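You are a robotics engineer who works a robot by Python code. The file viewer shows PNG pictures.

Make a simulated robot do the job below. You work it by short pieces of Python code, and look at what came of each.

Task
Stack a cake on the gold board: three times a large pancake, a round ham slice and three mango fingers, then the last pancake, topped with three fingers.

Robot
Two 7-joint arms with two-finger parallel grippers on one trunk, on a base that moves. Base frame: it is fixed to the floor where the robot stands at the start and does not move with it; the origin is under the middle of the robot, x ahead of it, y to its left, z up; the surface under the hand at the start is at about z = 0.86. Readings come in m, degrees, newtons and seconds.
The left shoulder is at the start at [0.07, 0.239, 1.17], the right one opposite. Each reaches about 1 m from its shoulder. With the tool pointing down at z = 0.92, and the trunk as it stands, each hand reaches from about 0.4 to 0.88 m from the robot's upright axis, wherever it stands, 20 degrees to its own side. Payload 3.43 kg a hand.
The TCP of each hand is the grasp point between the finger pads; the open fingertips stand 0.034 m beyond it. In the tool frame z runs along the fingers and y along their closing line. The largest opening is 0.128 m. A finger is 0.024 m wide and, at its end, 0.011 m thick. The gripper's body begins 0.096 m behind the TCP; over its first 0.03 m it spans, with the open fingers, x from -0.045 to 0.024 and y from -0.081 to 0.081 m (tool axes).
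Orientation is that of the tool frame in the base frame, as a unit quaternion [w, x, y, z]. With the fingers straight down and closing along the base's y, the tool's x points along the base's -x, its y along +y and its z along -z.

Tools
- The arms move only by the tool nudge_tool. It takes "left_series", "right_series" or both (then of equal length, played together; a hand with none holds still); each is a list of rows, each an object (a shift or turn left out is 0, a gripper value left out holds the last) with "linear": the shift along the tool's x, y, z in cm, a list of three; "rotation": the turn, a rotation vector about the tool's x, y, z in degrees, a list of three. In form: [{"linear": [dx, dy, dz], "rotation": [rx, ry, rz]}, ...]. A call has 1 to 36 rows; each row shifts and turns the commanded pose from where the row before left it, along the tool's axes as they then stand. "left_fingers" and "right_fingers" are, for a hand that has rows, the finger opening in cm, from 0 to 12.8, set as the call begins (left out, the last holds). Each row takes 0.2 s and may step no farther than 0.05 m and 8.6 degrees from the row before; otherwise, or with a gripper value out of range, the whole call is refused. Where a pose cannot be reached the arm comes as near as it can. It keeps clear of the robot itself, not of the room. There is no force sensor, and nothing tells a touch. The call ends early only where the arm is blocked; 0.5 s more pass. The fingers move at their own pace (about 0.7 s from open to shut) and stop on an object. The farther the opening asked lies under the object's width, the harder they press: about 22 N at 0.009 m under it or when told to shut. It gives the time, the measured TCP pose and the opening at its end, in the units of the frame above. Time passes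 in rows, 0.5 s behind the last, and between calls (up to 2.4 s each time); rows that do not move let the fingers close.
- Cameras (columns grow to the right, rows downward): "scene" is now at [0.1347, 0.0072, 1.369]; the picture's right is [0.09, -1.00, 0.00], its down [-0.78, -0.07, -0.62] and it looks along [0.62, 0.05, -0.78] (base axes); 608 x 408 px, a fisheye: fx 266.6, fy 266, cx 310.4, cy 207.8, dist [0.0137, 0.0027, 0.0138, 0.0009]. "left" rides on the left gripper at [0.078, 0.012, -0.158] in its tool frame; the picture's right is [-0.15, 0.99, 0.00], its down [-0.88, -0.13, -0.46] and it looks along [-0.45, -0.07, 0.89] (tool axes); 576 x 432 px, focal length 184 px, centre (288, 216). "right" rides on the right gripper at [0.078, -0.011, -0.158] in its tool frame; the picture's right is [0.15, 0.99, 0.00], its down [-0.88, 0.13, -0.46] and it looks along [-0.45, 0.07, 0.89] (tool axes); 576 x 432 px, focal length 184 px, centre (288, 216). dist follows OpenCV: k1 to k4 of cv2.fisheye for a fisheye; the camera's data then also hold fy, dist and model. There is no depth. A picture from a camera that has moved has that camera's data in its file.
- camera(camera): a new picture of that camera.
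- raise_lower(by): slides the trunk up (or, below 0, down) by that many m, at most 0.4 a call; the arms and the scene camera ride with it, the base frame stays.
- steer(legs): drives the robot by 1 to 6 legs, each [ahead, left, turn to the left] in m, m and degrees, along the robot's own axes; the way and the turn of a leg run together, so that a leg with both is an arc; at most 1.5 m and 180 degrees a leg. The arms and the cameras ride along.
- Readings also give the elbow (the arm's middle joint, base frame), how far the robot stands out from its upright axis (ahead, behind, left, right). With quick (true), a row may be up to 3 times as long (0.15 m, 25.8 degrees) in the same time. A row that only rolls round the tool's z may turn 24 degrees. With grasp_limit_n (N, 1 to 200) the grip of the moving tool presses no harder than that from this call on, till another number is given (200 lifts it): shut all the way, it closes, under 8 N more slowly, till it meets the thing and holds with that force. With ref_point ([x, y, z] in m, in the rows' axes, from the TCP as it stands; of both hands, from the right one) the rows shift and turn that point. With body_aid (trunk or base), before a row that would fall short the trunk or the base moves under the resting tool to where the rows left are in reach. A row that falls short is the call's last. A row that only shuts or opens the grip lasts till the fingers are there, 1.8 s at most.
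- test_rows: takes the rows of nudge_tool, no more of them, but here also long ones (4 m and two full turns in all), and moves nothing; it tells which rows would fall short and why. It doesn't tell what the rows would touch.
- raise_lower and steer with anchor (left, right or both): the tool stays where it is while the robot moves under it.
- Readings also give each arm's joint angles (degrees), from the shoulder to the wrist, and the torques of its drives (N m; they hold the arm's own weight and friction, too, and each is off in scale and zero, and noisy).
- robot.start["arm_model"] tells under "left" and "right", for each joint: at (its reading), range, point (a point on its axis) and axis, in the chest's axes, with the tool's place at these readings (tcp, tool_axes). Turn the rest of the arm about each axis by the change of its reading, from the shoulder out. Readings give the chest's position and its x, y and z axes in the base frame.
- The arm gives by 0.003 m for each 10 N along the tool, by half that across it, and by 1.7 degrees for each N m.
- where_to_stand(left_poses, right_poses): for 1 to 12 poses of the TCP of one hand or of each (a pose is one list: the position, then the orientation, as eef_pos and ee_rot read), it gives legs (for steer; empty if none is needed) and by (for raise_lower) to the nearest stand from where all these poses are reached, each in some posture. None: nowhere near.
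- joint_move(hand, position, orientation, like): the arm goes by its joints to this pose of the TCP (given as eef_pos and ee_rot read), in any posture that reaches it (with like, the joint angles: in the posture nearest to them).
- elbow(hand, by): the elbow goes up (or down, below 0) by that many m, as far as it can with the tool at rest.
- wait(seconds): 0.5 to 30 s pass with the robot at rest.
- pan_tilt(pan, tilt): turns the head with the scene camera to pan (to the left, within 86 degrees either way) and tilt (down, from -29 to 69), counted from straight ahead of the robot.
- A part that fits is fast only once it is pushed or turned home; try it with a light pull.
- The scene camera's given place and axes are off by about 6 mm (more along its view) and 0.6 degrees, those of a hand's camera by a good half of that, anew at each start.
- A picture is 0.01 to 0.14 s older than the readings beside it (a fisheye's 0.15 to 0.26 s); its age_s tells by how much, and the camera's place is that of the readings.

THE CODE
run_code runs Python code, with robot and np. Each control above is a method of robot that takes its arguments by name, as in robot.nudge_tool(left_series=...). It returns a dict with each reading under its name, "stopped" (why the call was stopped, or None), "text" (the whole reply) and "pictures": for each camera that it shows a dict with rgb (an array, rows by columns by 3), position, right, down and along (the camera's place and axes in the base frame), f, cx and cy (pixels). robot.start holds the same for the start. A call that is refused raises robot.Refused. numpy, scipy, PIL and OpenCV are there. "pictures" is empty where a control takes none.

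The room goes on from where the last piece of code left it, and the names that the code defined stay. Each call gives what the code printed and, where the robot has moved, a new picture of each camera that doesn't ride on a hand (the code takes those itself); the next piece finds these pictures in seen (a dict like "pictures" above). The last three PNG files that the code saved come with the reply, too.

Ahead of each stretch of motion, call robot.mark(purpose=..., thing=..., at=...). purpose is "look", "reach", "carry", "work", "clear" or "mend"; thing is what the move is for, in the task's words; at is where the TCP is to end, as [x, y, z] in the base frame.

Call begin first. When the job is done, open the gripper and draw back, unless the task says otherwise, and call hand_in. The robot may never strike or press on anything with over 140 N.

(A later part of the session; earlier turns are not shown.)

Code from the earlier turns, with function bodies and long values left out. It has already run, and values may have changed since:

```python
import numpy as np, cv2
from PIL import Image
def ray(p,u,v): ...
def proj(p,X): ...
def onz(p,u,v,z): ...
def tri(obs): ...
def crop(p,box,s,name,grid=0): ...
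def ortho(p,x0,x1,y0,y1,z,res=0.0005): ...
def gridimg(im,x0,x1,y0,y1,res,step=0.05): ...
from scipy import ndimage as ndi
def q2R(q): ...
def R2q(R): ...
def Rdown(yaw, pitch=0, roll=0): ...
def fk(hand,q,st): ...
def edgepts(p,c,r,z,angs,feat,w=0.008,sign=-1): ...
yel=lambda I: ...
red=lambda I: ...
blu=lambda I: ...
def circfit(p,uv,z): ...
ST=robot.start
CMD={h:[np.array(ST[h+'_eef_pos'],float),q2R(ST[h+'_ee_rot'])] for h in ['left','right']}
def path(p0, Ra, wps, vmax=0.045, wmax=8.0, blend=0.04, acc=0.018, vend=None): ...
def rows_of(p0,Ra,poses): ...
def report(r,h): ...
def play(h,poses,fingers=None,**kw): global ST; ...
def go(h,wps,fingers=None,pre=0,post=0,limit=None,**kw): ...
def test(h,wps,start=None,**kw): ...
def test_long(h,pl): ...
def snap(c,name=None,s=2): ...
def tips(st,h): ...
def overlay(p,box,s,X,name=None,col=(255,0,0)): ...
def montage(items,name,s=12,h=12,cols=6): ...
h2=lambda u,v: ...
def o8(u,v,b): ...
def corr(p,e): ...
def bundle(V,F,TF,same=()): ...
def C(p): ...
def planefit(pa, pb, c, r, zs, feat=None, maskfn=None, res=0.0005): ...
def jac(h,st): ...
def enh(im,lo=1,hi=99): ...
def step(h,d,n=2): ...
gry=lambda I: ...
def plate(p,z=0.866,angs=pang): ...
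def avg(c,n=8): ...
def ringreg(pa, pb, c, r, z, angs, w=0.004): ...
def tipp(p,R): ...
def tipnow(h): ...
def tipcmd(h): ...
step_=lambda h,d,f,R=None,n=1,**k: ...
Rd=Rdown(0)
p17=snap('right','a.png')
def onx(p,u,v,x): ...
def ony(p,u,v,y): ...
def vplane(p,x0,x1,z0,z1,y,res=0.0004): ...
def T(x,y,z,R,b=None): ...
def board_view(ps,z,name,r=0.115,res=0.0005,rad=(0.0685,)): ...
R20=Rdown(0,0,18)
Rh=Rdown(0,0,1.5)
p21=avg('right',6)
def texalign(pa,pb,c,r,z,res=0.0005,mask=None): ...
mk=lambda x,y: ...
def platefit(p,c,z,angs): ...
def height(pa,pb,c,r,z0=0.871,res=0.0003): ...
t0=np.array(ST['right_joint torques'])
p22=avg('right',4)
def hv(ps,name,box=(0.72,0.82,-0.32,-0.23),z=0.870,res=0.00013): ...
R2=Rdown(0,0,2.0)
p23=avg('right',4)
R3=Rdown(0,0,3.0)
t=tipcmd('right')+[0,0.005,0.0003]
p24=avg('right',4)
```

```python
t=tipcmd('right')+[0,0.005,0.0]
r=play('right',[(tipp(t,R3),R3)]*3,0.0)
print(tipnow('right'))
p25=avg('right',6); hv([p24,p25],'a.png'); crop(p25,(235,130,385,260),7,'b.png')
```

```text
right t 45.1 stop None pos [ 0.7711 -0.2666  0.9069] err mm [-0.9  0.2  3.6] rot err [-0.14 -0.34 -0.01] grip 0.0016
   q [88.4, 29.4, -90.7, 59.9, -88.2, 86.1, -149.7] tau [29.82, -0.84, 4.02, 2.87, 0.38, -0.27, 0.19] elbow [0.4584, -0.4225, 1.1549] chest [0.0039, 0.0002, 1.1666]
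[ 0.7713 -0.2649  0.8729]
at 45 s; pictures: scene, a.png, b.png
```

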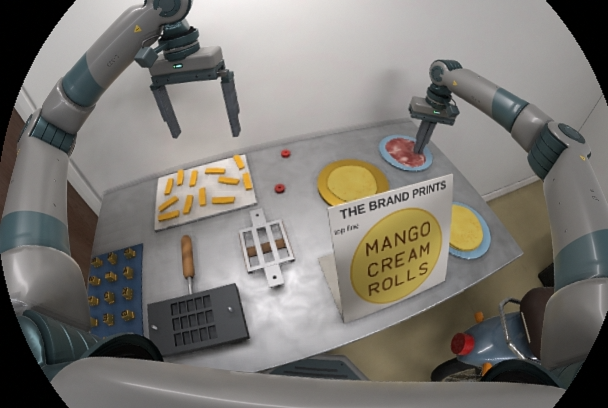

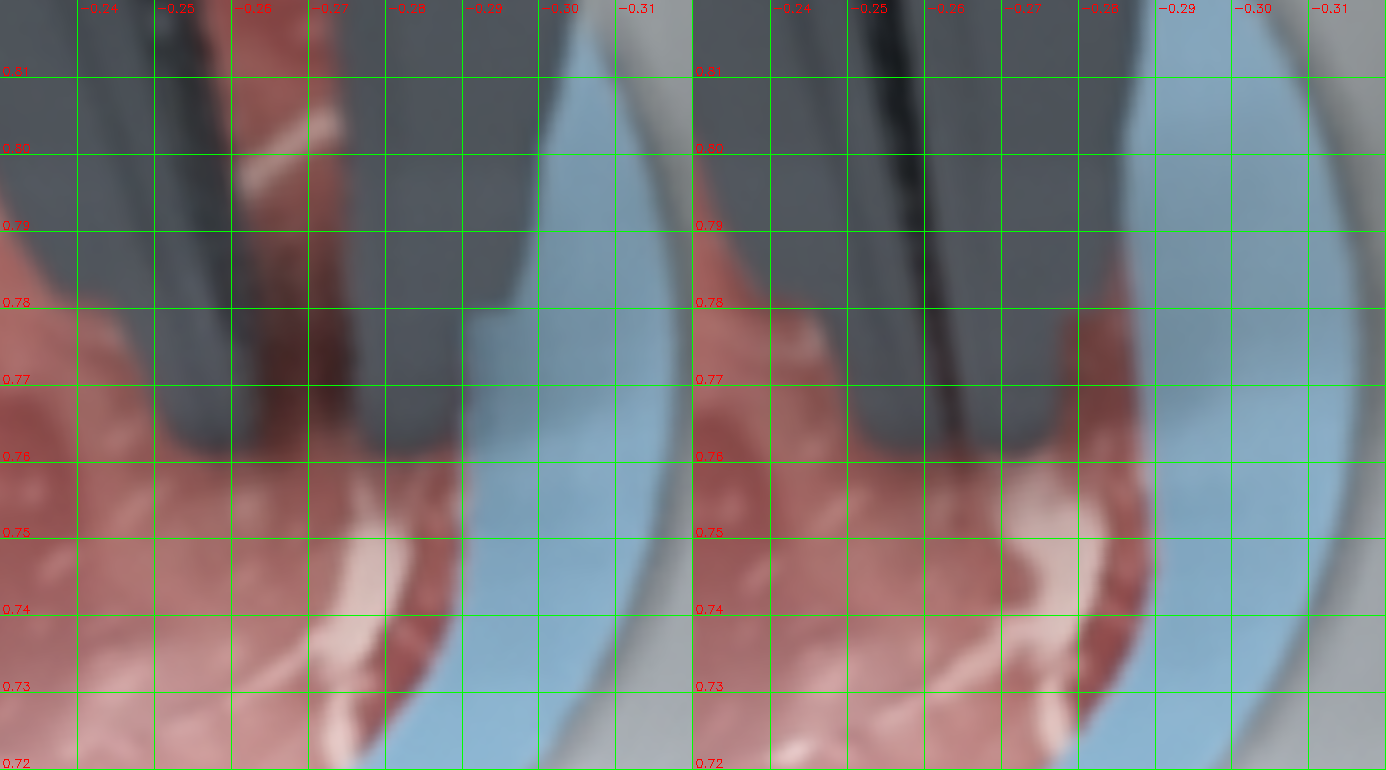

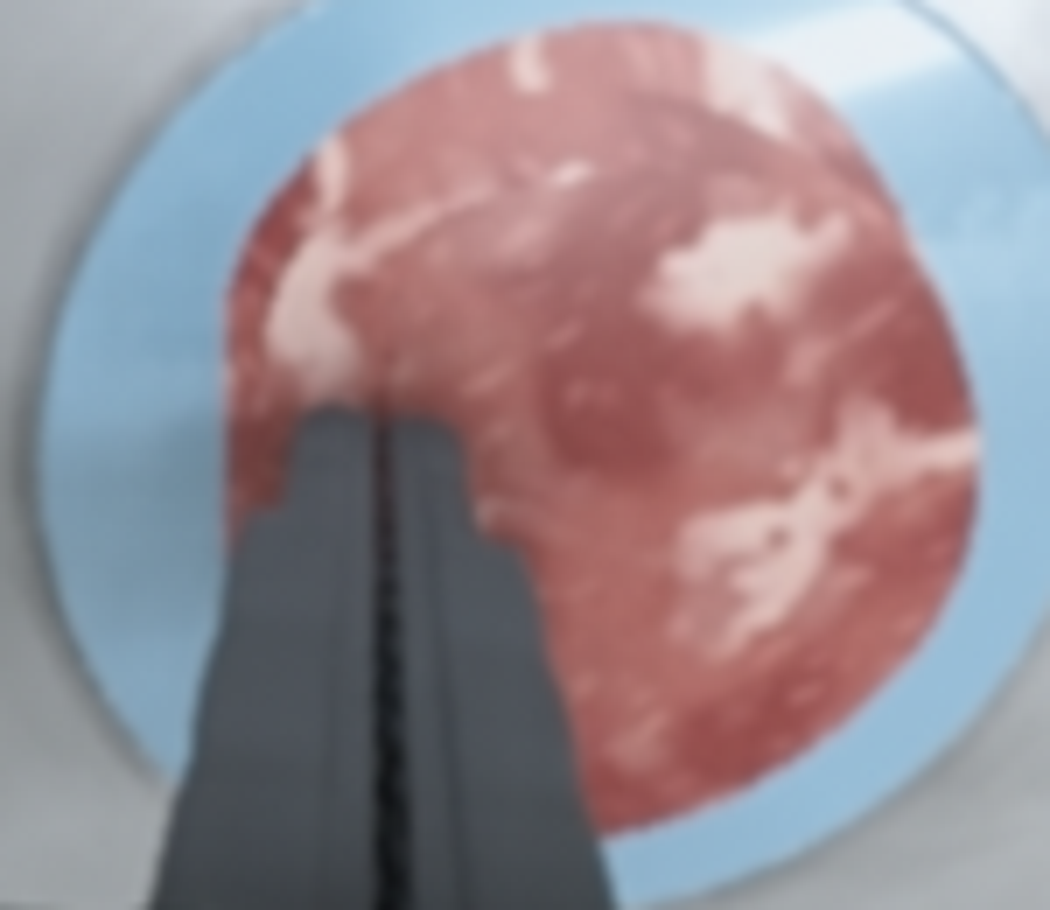

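```python
robot.mark(purpose='carry',thing='round ham slice',at=[0.615,-0.11,0.92])
t=tipcmd('right')+[0,0.006,0.035]
r=go('right',[(tipp(t,Rd),Rd)],pre=1,acc=0.004,vmax=0.012)
print(tipnow('right'))
p26=avg('right',6); crop(p26,(235,120,385,250),7,'a.png')
s26=avg('scene',4); crop(s26,(370,120,450,185),14,'b.png')
l26=avg('left',4); crop(l26,(75,225,160,295),14,'c.png')
```

```text
right t 46.9 stop None pos [ 0.7719 -0.2596  0.9382] err mm [-0.1 -0.6 -0.1] rot err [ 0.    0.11 -0.11] grip 0.0016
   q [91.5, 27.9, -91.3, 60.0, -88.6, 89.9, -147.8] tau [33.75, -0.8, 5.12, 2.03, 0.37, -0.04, 0.16] elbow [0.4652, -0.411, 1.1739] chest [0.0061, 0.0011, 1.1679]
[ 0.7718 -0.2596  0.9042]
at 47 s; pictures: scene, a.png, b.png, c.png
```

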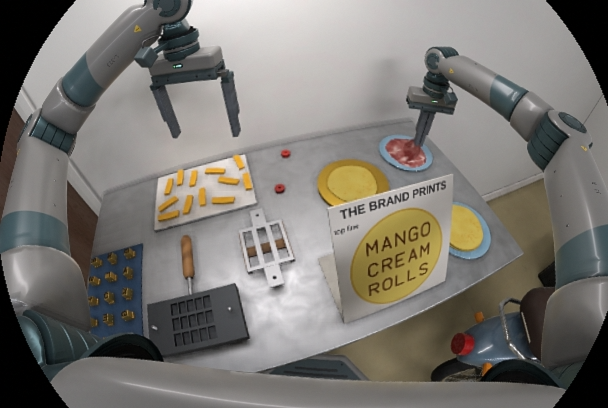

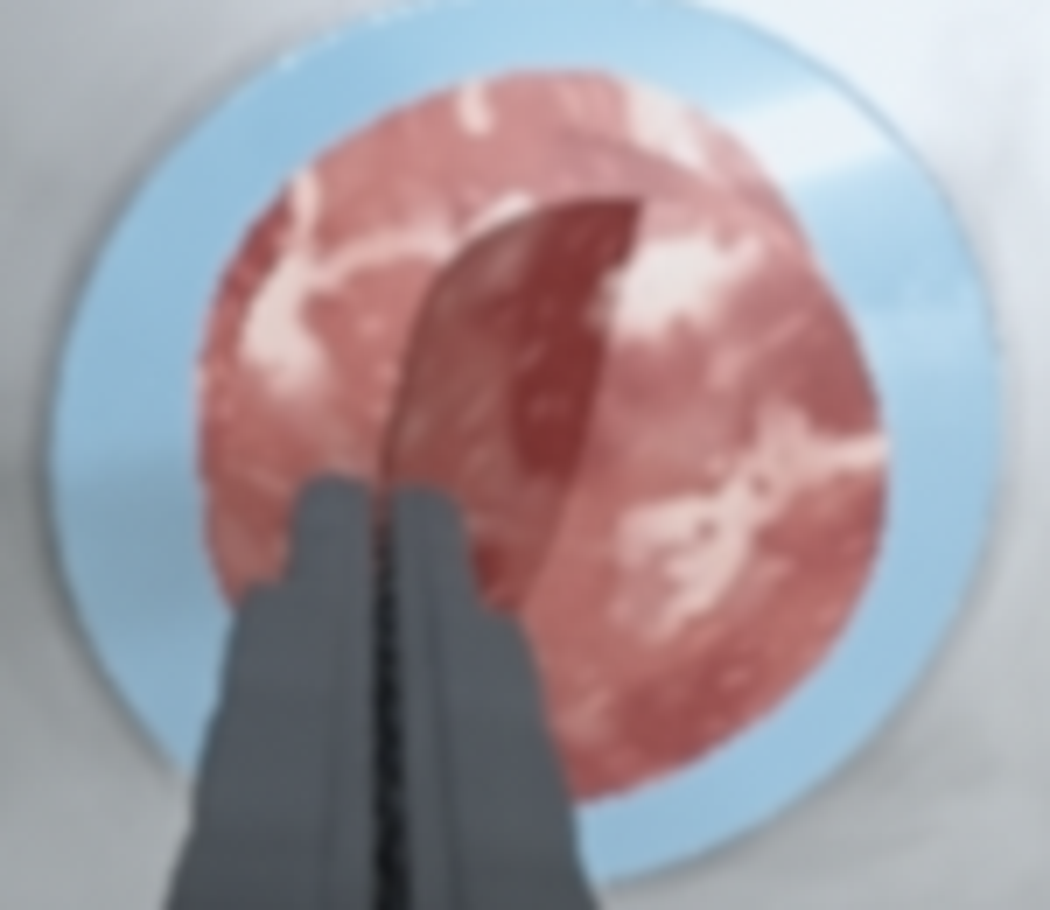

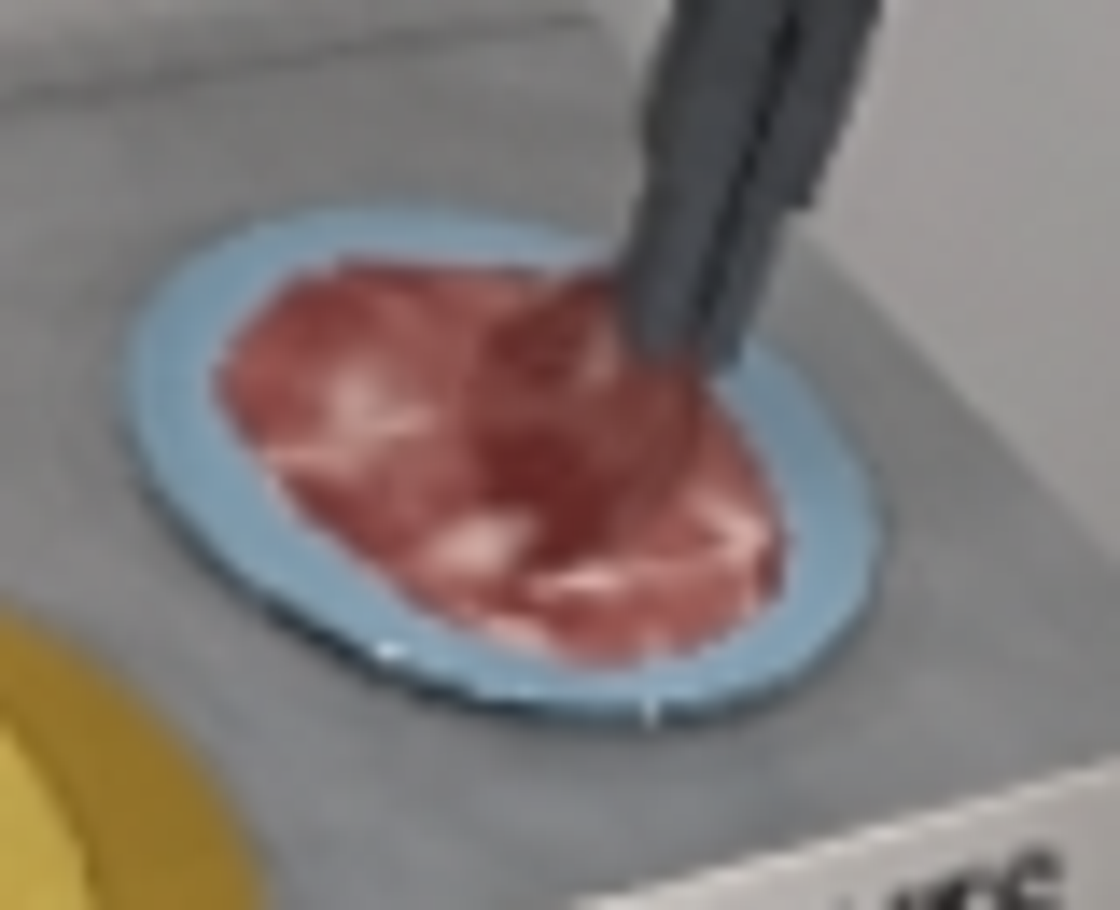

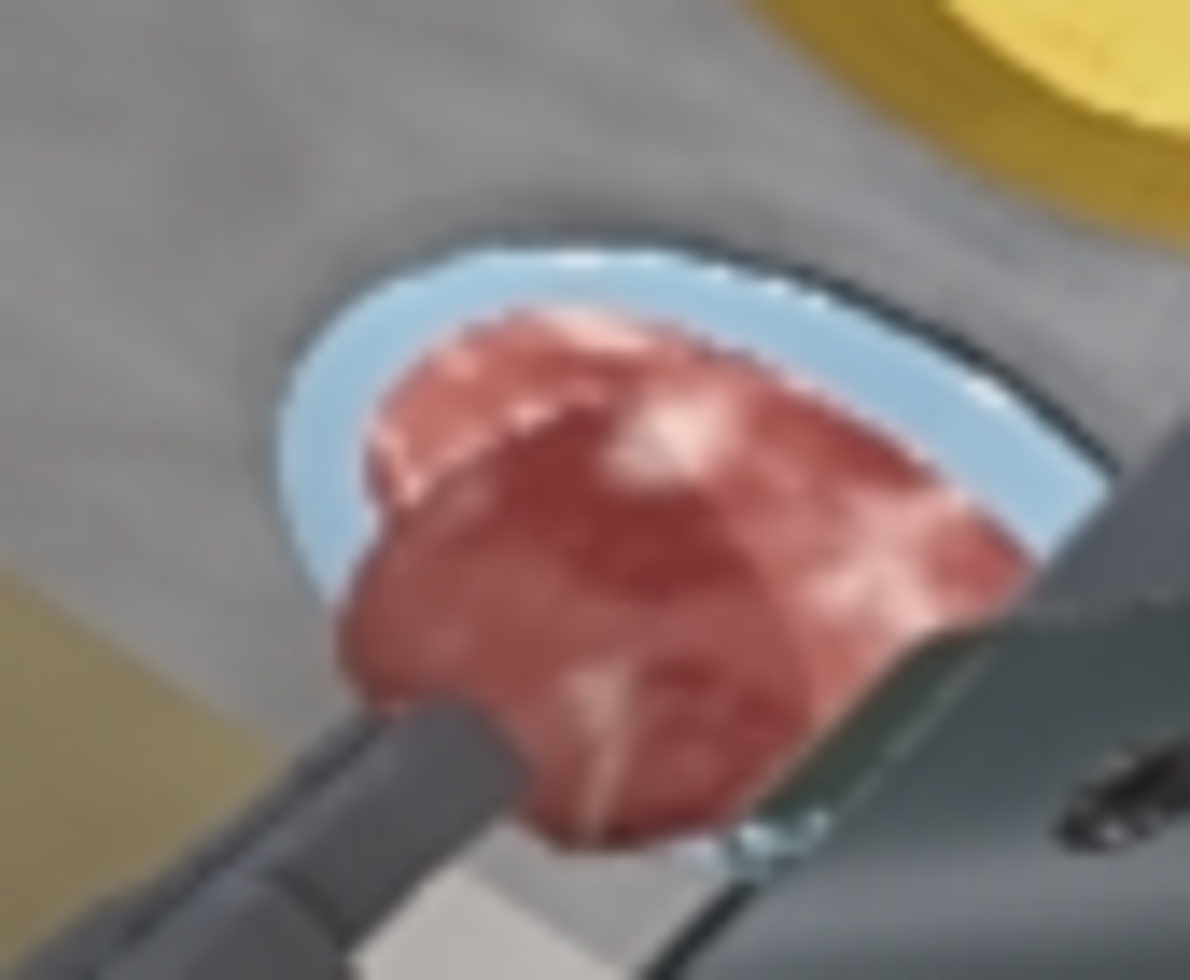

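```python
robot.mark(purpose='carry',thing='round ham slice',at=[0.612,0.02,1.03])
wp=[T(0.772,-0.238,0.95,Rd,0.03),T(0.765,-0.222,1.005,Rd,0.04),T(0.62,-0.06,1.012,Rd,0.08),T(0.612,0.015,1.0,Rd)]
r=go('right',wp,vmax=0.028,acc=0.007)
p27=avg('right',4); crop(p27,(100,100,400,280),4,'a.png'); s27=avg('scene',4); crop(s27,(290,100,440,220),7,'b.png'); l27=avg('left',4); Image.fromarray(vplane(C(l27),0.5,0.73,0.85,1.06,0.015,0.0003)).save('c.png')
```

```text
right t 50.8 stop None pos [0.6117 0.0157 1.0335] err mm [-0.3  0.7 -0.5] rot err [ 0.    0.11 -0.11] grip 0.0016
   q [99.4, 12.6, -87.6, 87.2, -81.1, 94.8, -104.8] tau [29.12, -0.3, 6.72, 0.71, 0.31, -0.34, 0.22] elbow [0.4862, -0.2997, 1.2382] chest [0.0057, 0.0018, 1.1689]
at 53 s; pictures: scene, a.png, b.png, c.png
```

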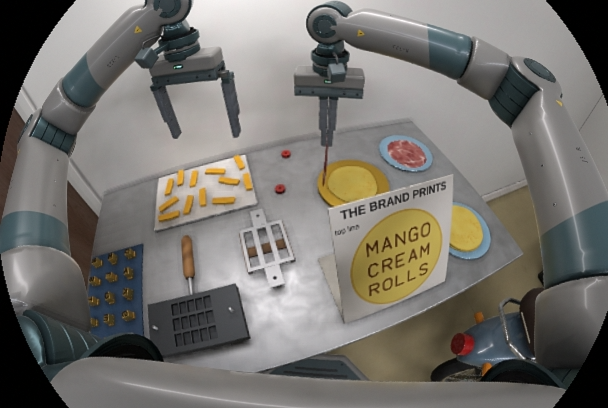

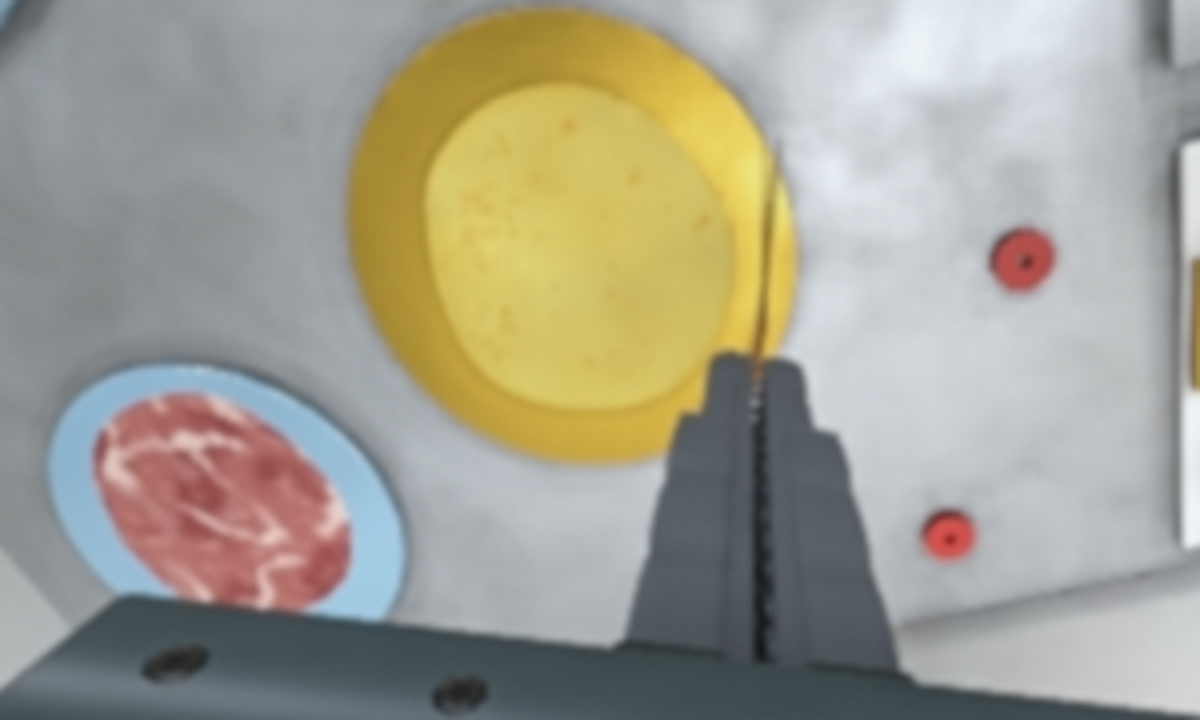

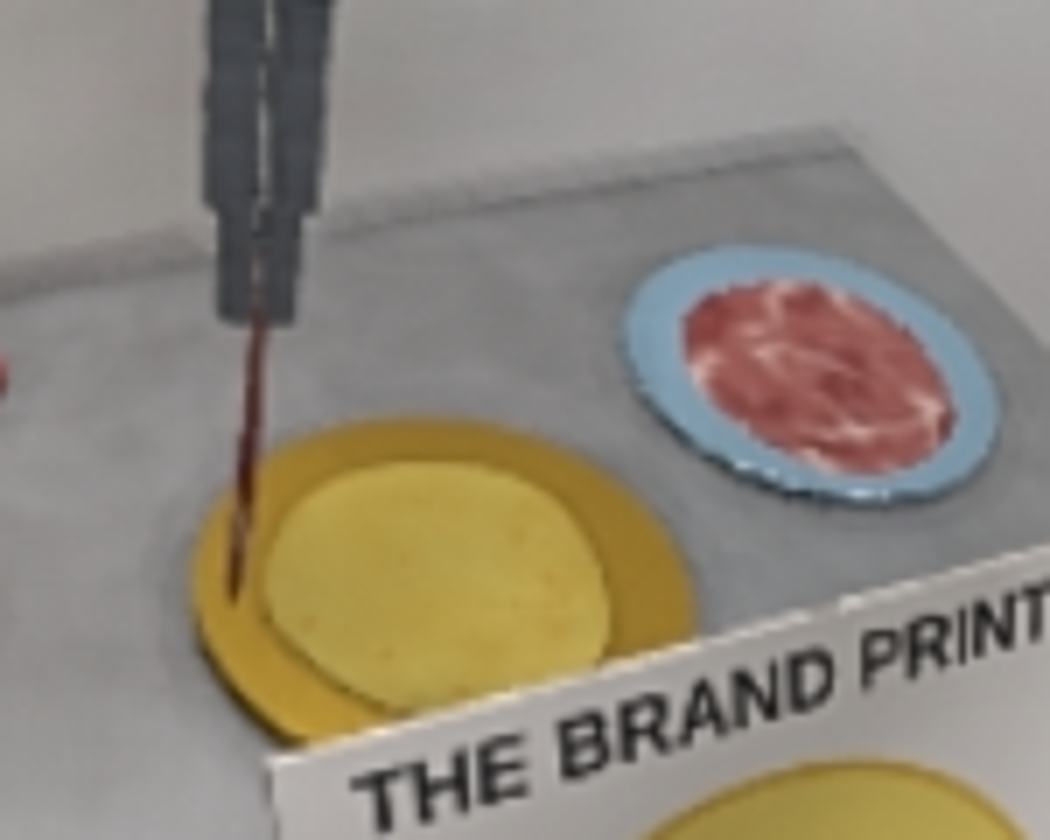

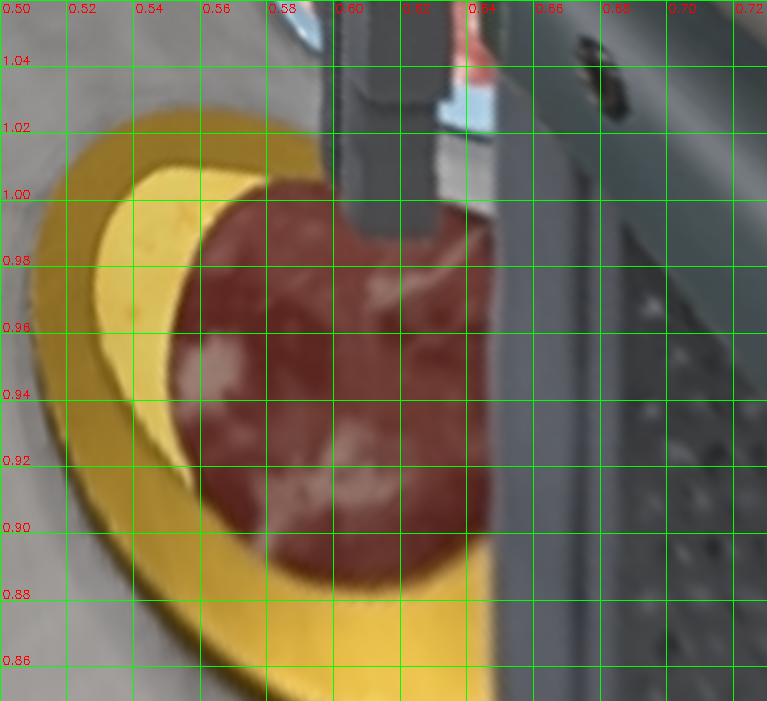

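```python
robot.mark(purpose='carry',thing='round ham slice',at=[0.616,-0.112,0.915])
wp=[T(0.617,0.008,0.989,Rd,0.008),T(0.617,-0.010,0.975,Rdown(0,0,2),0.015),T(0.617,-0.088,0.897,Rdown(0,0,15))]
r=go('right',wp,vmax=0.014,acc=0.006)
p28=snap('right'); s28=snap('scene'); l28=snap('left'); board_view([p28,s28,l28],0.872,'a.png',rad=(0.06,)); crop(p28,(195,110,415,270),6,'c.png')
```

```text
right t 55.6 stop None pos [ 0.6165 -0.0964  0.9302] err mm [-0.5  0.4  0.4] rot err [-0.07  0.24 -0.08] grip 0.0016
   q [86.5, 33.7, -86.3, 99.5, -86.4, 78.7, -114.8] tau [27.65, -0.44, 7.51, 2.95, 0.36, -0.6, 0.01] elbow [0.4456, -0.4503, 1.1525] chest [0.0049, -0.0007, 1.1695]
at 56 s; pictures: scene, a.png, c.png
```

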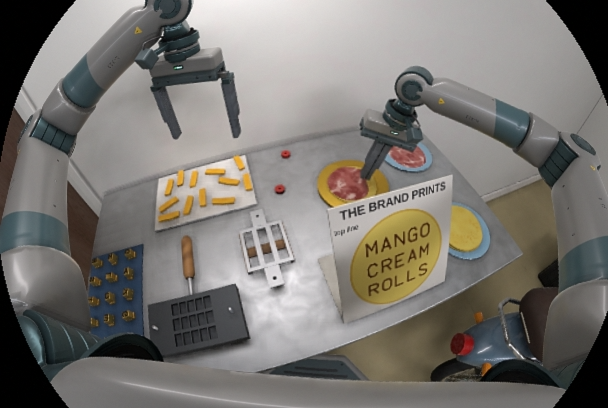

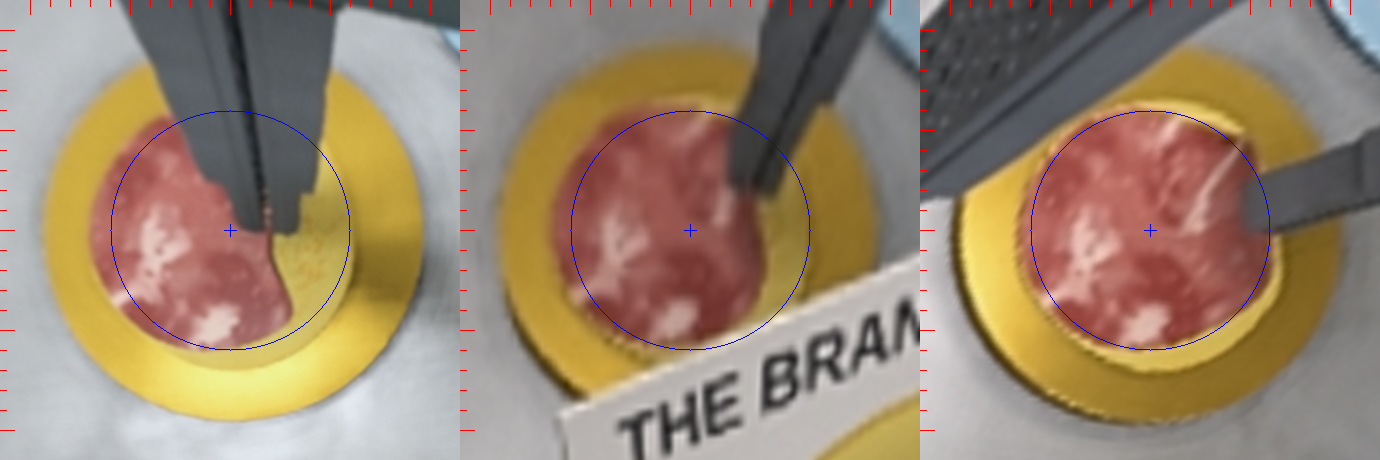

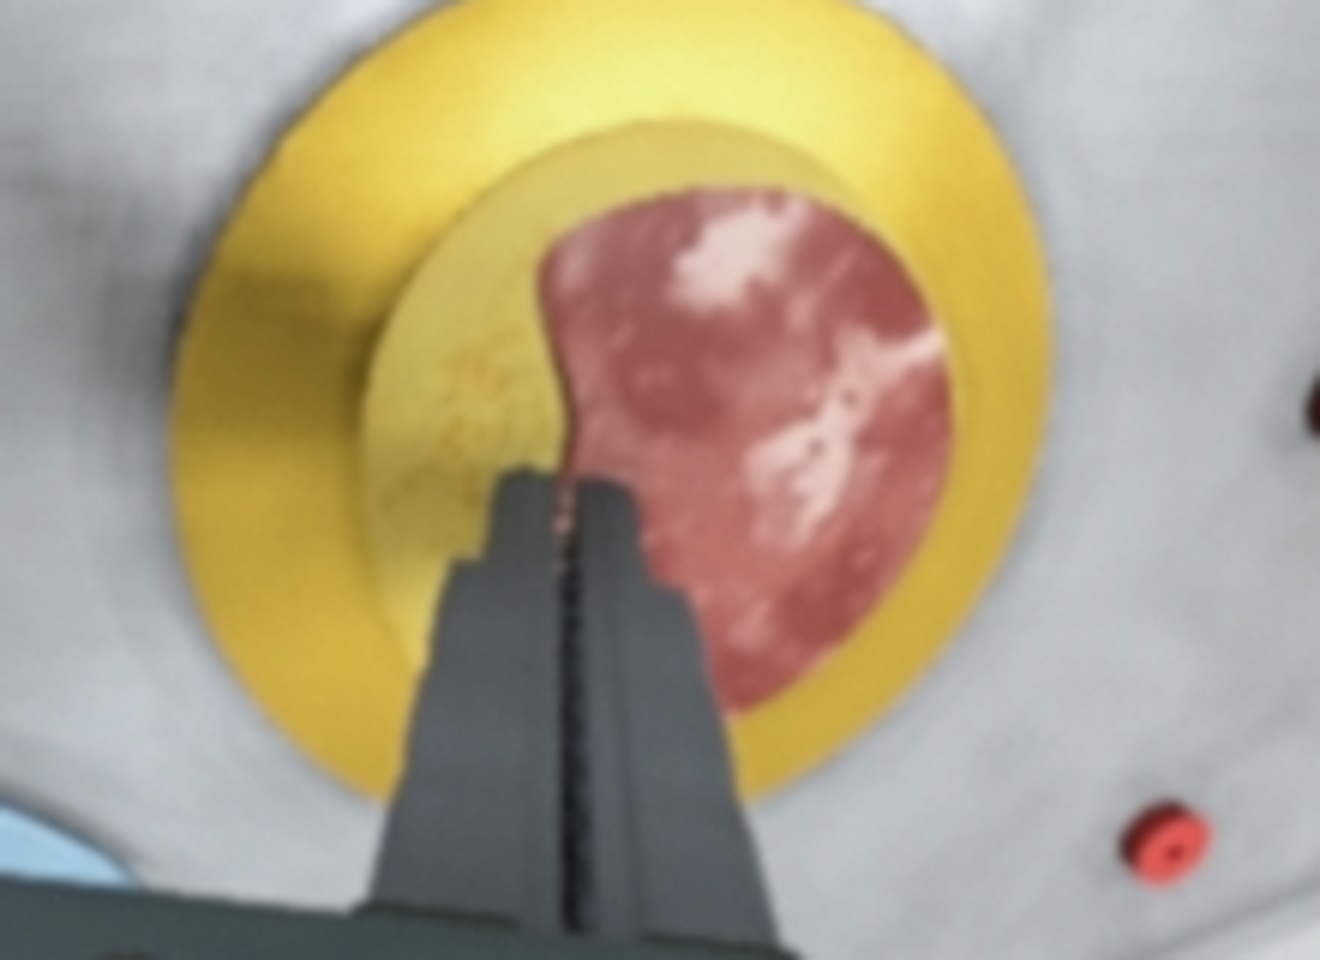

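```python
r=go('right',[T(0.617,-0.111,0.883,R20)],vmax=0.012,acc=0.006,vend=0.004)
p29=snap('right'); s29=snap('scene'); l29=snap('left'); board_view([p29,s29,l29],0.872,'a.png',rad=(0.06,))
```

```text
right t 56.8 stop None pos [ 0.6177 -0.1213  0.915 ] err mm [ 0.7  0.2 -0.3] rot err [-0.05  0.23  0.04] grip 0.0016
   q [83.9, 37.8, -85.3, 100.3, -86.1, 75.9, -118.7] tau [27.18, 0.66, 6.33, 3.24, 0.44, -0.46, 0.12] elbow [0.4286, -0.4761, 1.1323] chest [0.0048, -0.0008, 1.1695]
at 57 s; pictures: scene, a.png
```

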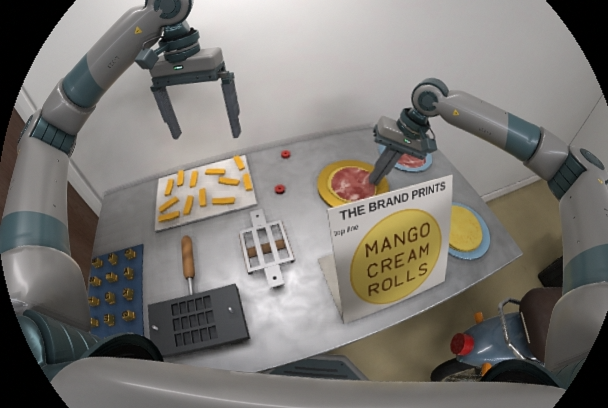

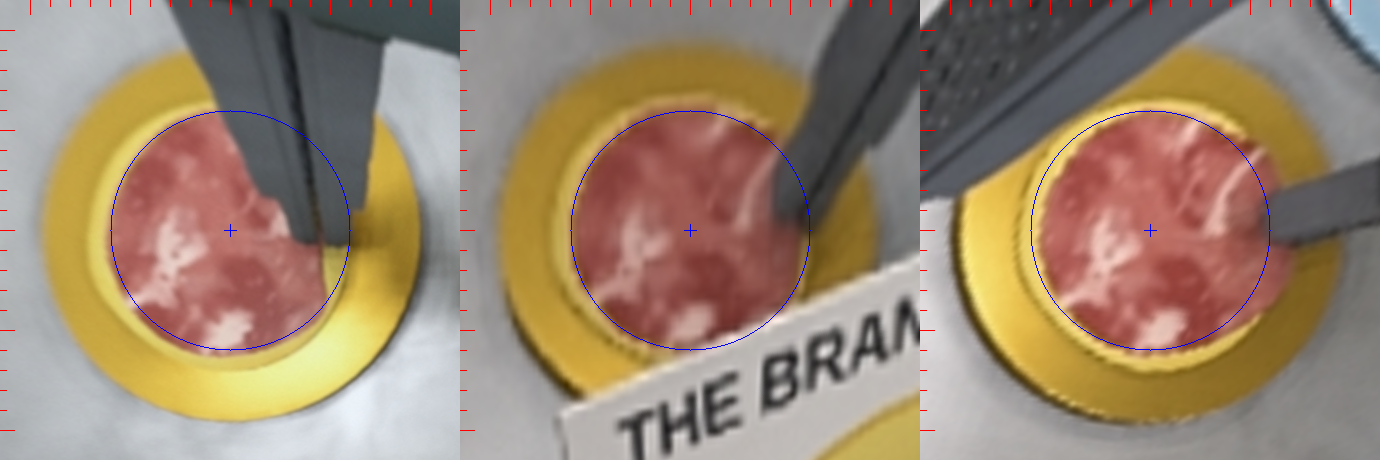

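```python
robot.mark(purpose='clear',thing='round ham slice',at=[0.499,-0.386,0.94])
ps=[tuple(CMD['right'])]*2+path(*CMD['right'],[T(0.617,-0.126,0.915,Rdown(0,0,14),0.02),T(0.61,-0.33,0.94,Rdown(0,0,4),0.09),T(0.499,-0.386,0.905,Rdown(0,0,2.5))],vmax=0.04,acc=0.009)
print(len(ps))
r=play('right',ps,3.6)
s30=avg('scene',4); l30=avg('left',4); board_view([s30,l30],0.873,'a.png',rad=(0.06,),res=0.00035)
p30=avg('right',4); hv([p30],'b.png',box=(0.41,0.59,-0.435,-0.25),z=0.8745,res=0.0002)
Image.fromarray(gridimg(ortho(C(l30),0.40,0.74,0.15,0.54,0.878,0.00035),0.40,0.74,0.15,0.54,0.00035,0.05)).save('c.png')
```

```text
14
right t 61.2 stop None pos [ 0.4993 -0.3877  0.9396] err mm [ 0.3 -0.2  0.6] rot err [ 0.36 -0.23  0.11] grip 0.0356
   q [88.8, 69.9, -87.6, 118.7, -88.2, 89.0, -131.1] tau [18.4, -0.56, 6.34, 1.98, 0.34, -0.15, 0.06] elbow [0.2478, -0.6325, 1.1685] chest [0.0042, -0.0005, 1.1703]
at 61 s; pictures: scene, a.png, b.png, c.png
```

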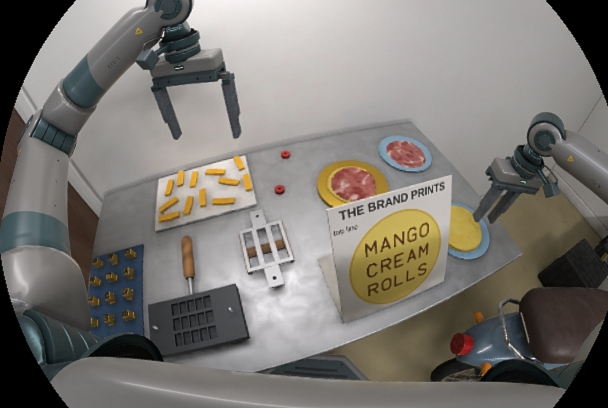

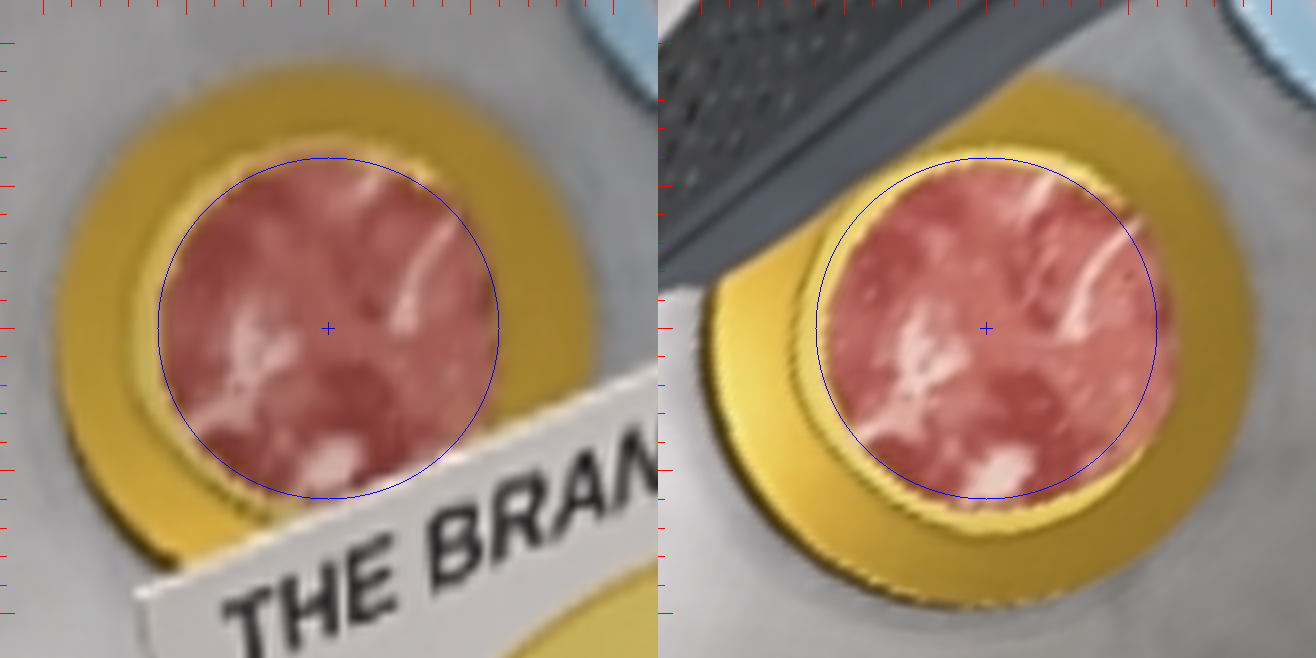

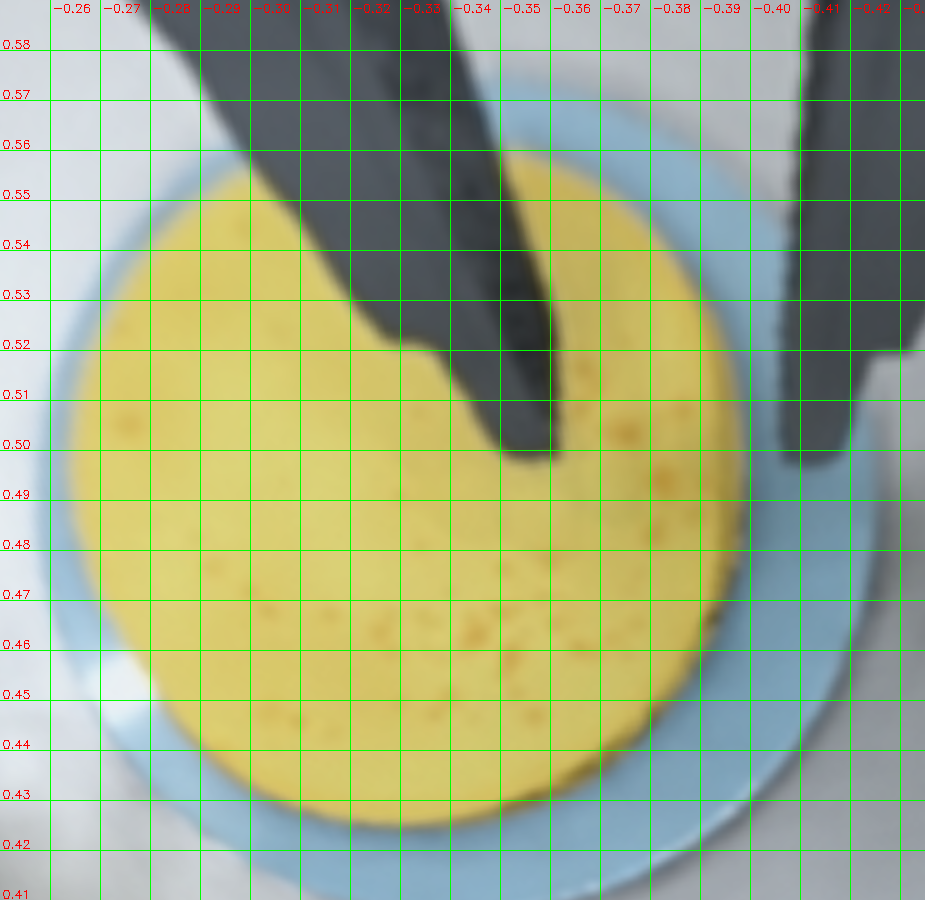

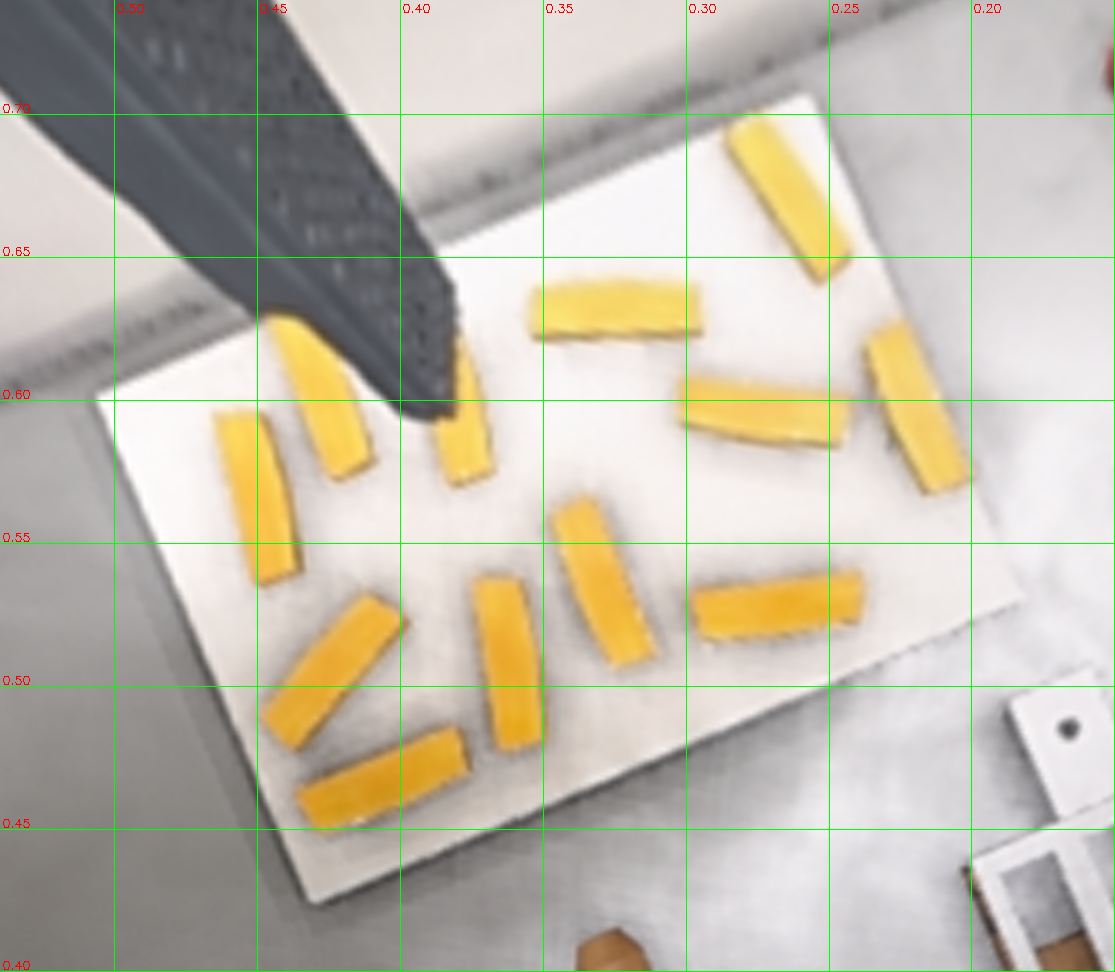

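```python
def mangos(p,z=0.877,box=(0.40,0.74,0.15,0.54),res=0.0004,thr=55,amin=0.0005):
    im=ortho(C(p),*box,z,res).astype(float)
    f=((im[...,0]+im[...,1])/2-im[...,2])
    lab,n=ndi.label(ndi.binary_opening(f>thr,iterations=2)); out=[]
    for i in range(1,n+1):
        rr,cc=np.nonzero(lab==i)
        if len(rr)*res*res<amin: continue
        Pp=np.c_[box[1]-rr*res,box[3]-cc*res];m=Pp.mean(0);w,v=np.linalg.eigh(np.cov((Pp-m).T))
        a=np.degrees(np.arctan2(v[1,1],v[0,1]));a=(a+45)%180-45
        out.append([m[0],m[1],a,np.sqrt(12*w[1]),np.sqrt(12*w[0])])
    return np.array(out)
print(mangos(l30)); print(mangos(s30,thr=50)); print(mangos(p17,thr=55))
for u,v in [(420/2,388/2),(300,141.5),(385,123.5)]: pass
im=ortho(C(s30),0.5,1.0,-0.35,0.65,0.86,0.0008); Image.fromarray(gridimg(im,0.5,1.0,-0.35,0.65,0.0008,0.05)).save('a.png')
im=ortho(C(l30),0.5,1.0,-0.35,0.65,0.86,0.0008); Image.fromarray(gridimg(im,0.5,1.0,-0.35,0.65,0.0008,0.05)).save('b.png')
crop(p17,(405,100,576,245),7,'c.png')
```

```text
[[  0.672    0.2635  33.071    0.059    0.0184]
 [  0.632    0.3247  91.0241   0.0575   0.0194]
 [  0.6013   0.4273  23.9828   0.057    0.0186]
 [  0.5972   0.2198  22.7325   0.0587   0.0184]
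 [  0.5903   0.3777  -0.5064   0.0411   0.0162]
 [  0.5962   0.2733  82.8201   0.0576   0.019 ]
 [  0.5668   0.4499  13.6594   0.0592   0.0197]
 [  0.5359   0.3296  22.1752   0.0588   0.0188]
 [  0.5279   0.2678  96.9298   0.0588   0.019 ]
 [  0.5083   0.3618   8.9703   0.0591   0.0194]
 [  0.5057   0.4244 -40.8895   0.0592   0.0199]
 [  0.4667   0.4056 112.2181   0.0593   0.019 ]]
[[  0.6718   0.2641  33.3474   0.065    0.0203]
 [  0.6316   0.3256  89.5344   0.0606   0.0256]
 [  0.6024   0.4284  22.9075   0.0644   0.0213]
 [  0.6003   0.3823  15.988    0.0647   0.0218]
 [  0.597    0.2202  23.6024   0.0629   0.0195]
 [  0.5957   0.2729  80.8632   0.0616   0.0234]
 [  0.5653   0.4506  16.1463   0.0619   0.0218]
 [  0.5353   0.33    23.2612   0.0626   0.0197]
 [  0.5267   0.2677  96.142    0.0595   0.0229]
 [  0.5065   0.3615  10.581    0.0611   0.0208]
 [  0.5048   0.424  -40.9263   0.0578   0.0243]
 [  0.465    0.4052 111.2383   0.0588   0.0228]]
[[  0.6744   0.2637  34.6146   0.0607   0.0183]
 [  0.6341   0.3252  90.862    0.0603   0.0173]
 [  0.6044   0.4284  23.3878   0.0604   0.0235]
 [  0.6027   0.3822  15.6754   0.058    0.0229]
 [  0.5992   0.2193  24.0159   0.058    0.0197]
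 [  0.5982   0.2729  82.8004   0.0608   0.0174]
 [  0.5677   0.4502  15.0554   0.058    0.0248]
 [  0.5375   0.329   22.886    0.0587   0.0229]
 [  0.5292   0.2672  96.8384   0.0616   0.0178]
 [  0.5088   0.3614   9.3758   0.058    0.0236]
 [  0.5109   0.4205 -43.5308   0.0479   0.022 ]
 [  0.4724   0.3932 108.2006   0.0369   0.0186]]
at 61 s; pictures: a.png, b.png, c.png
```

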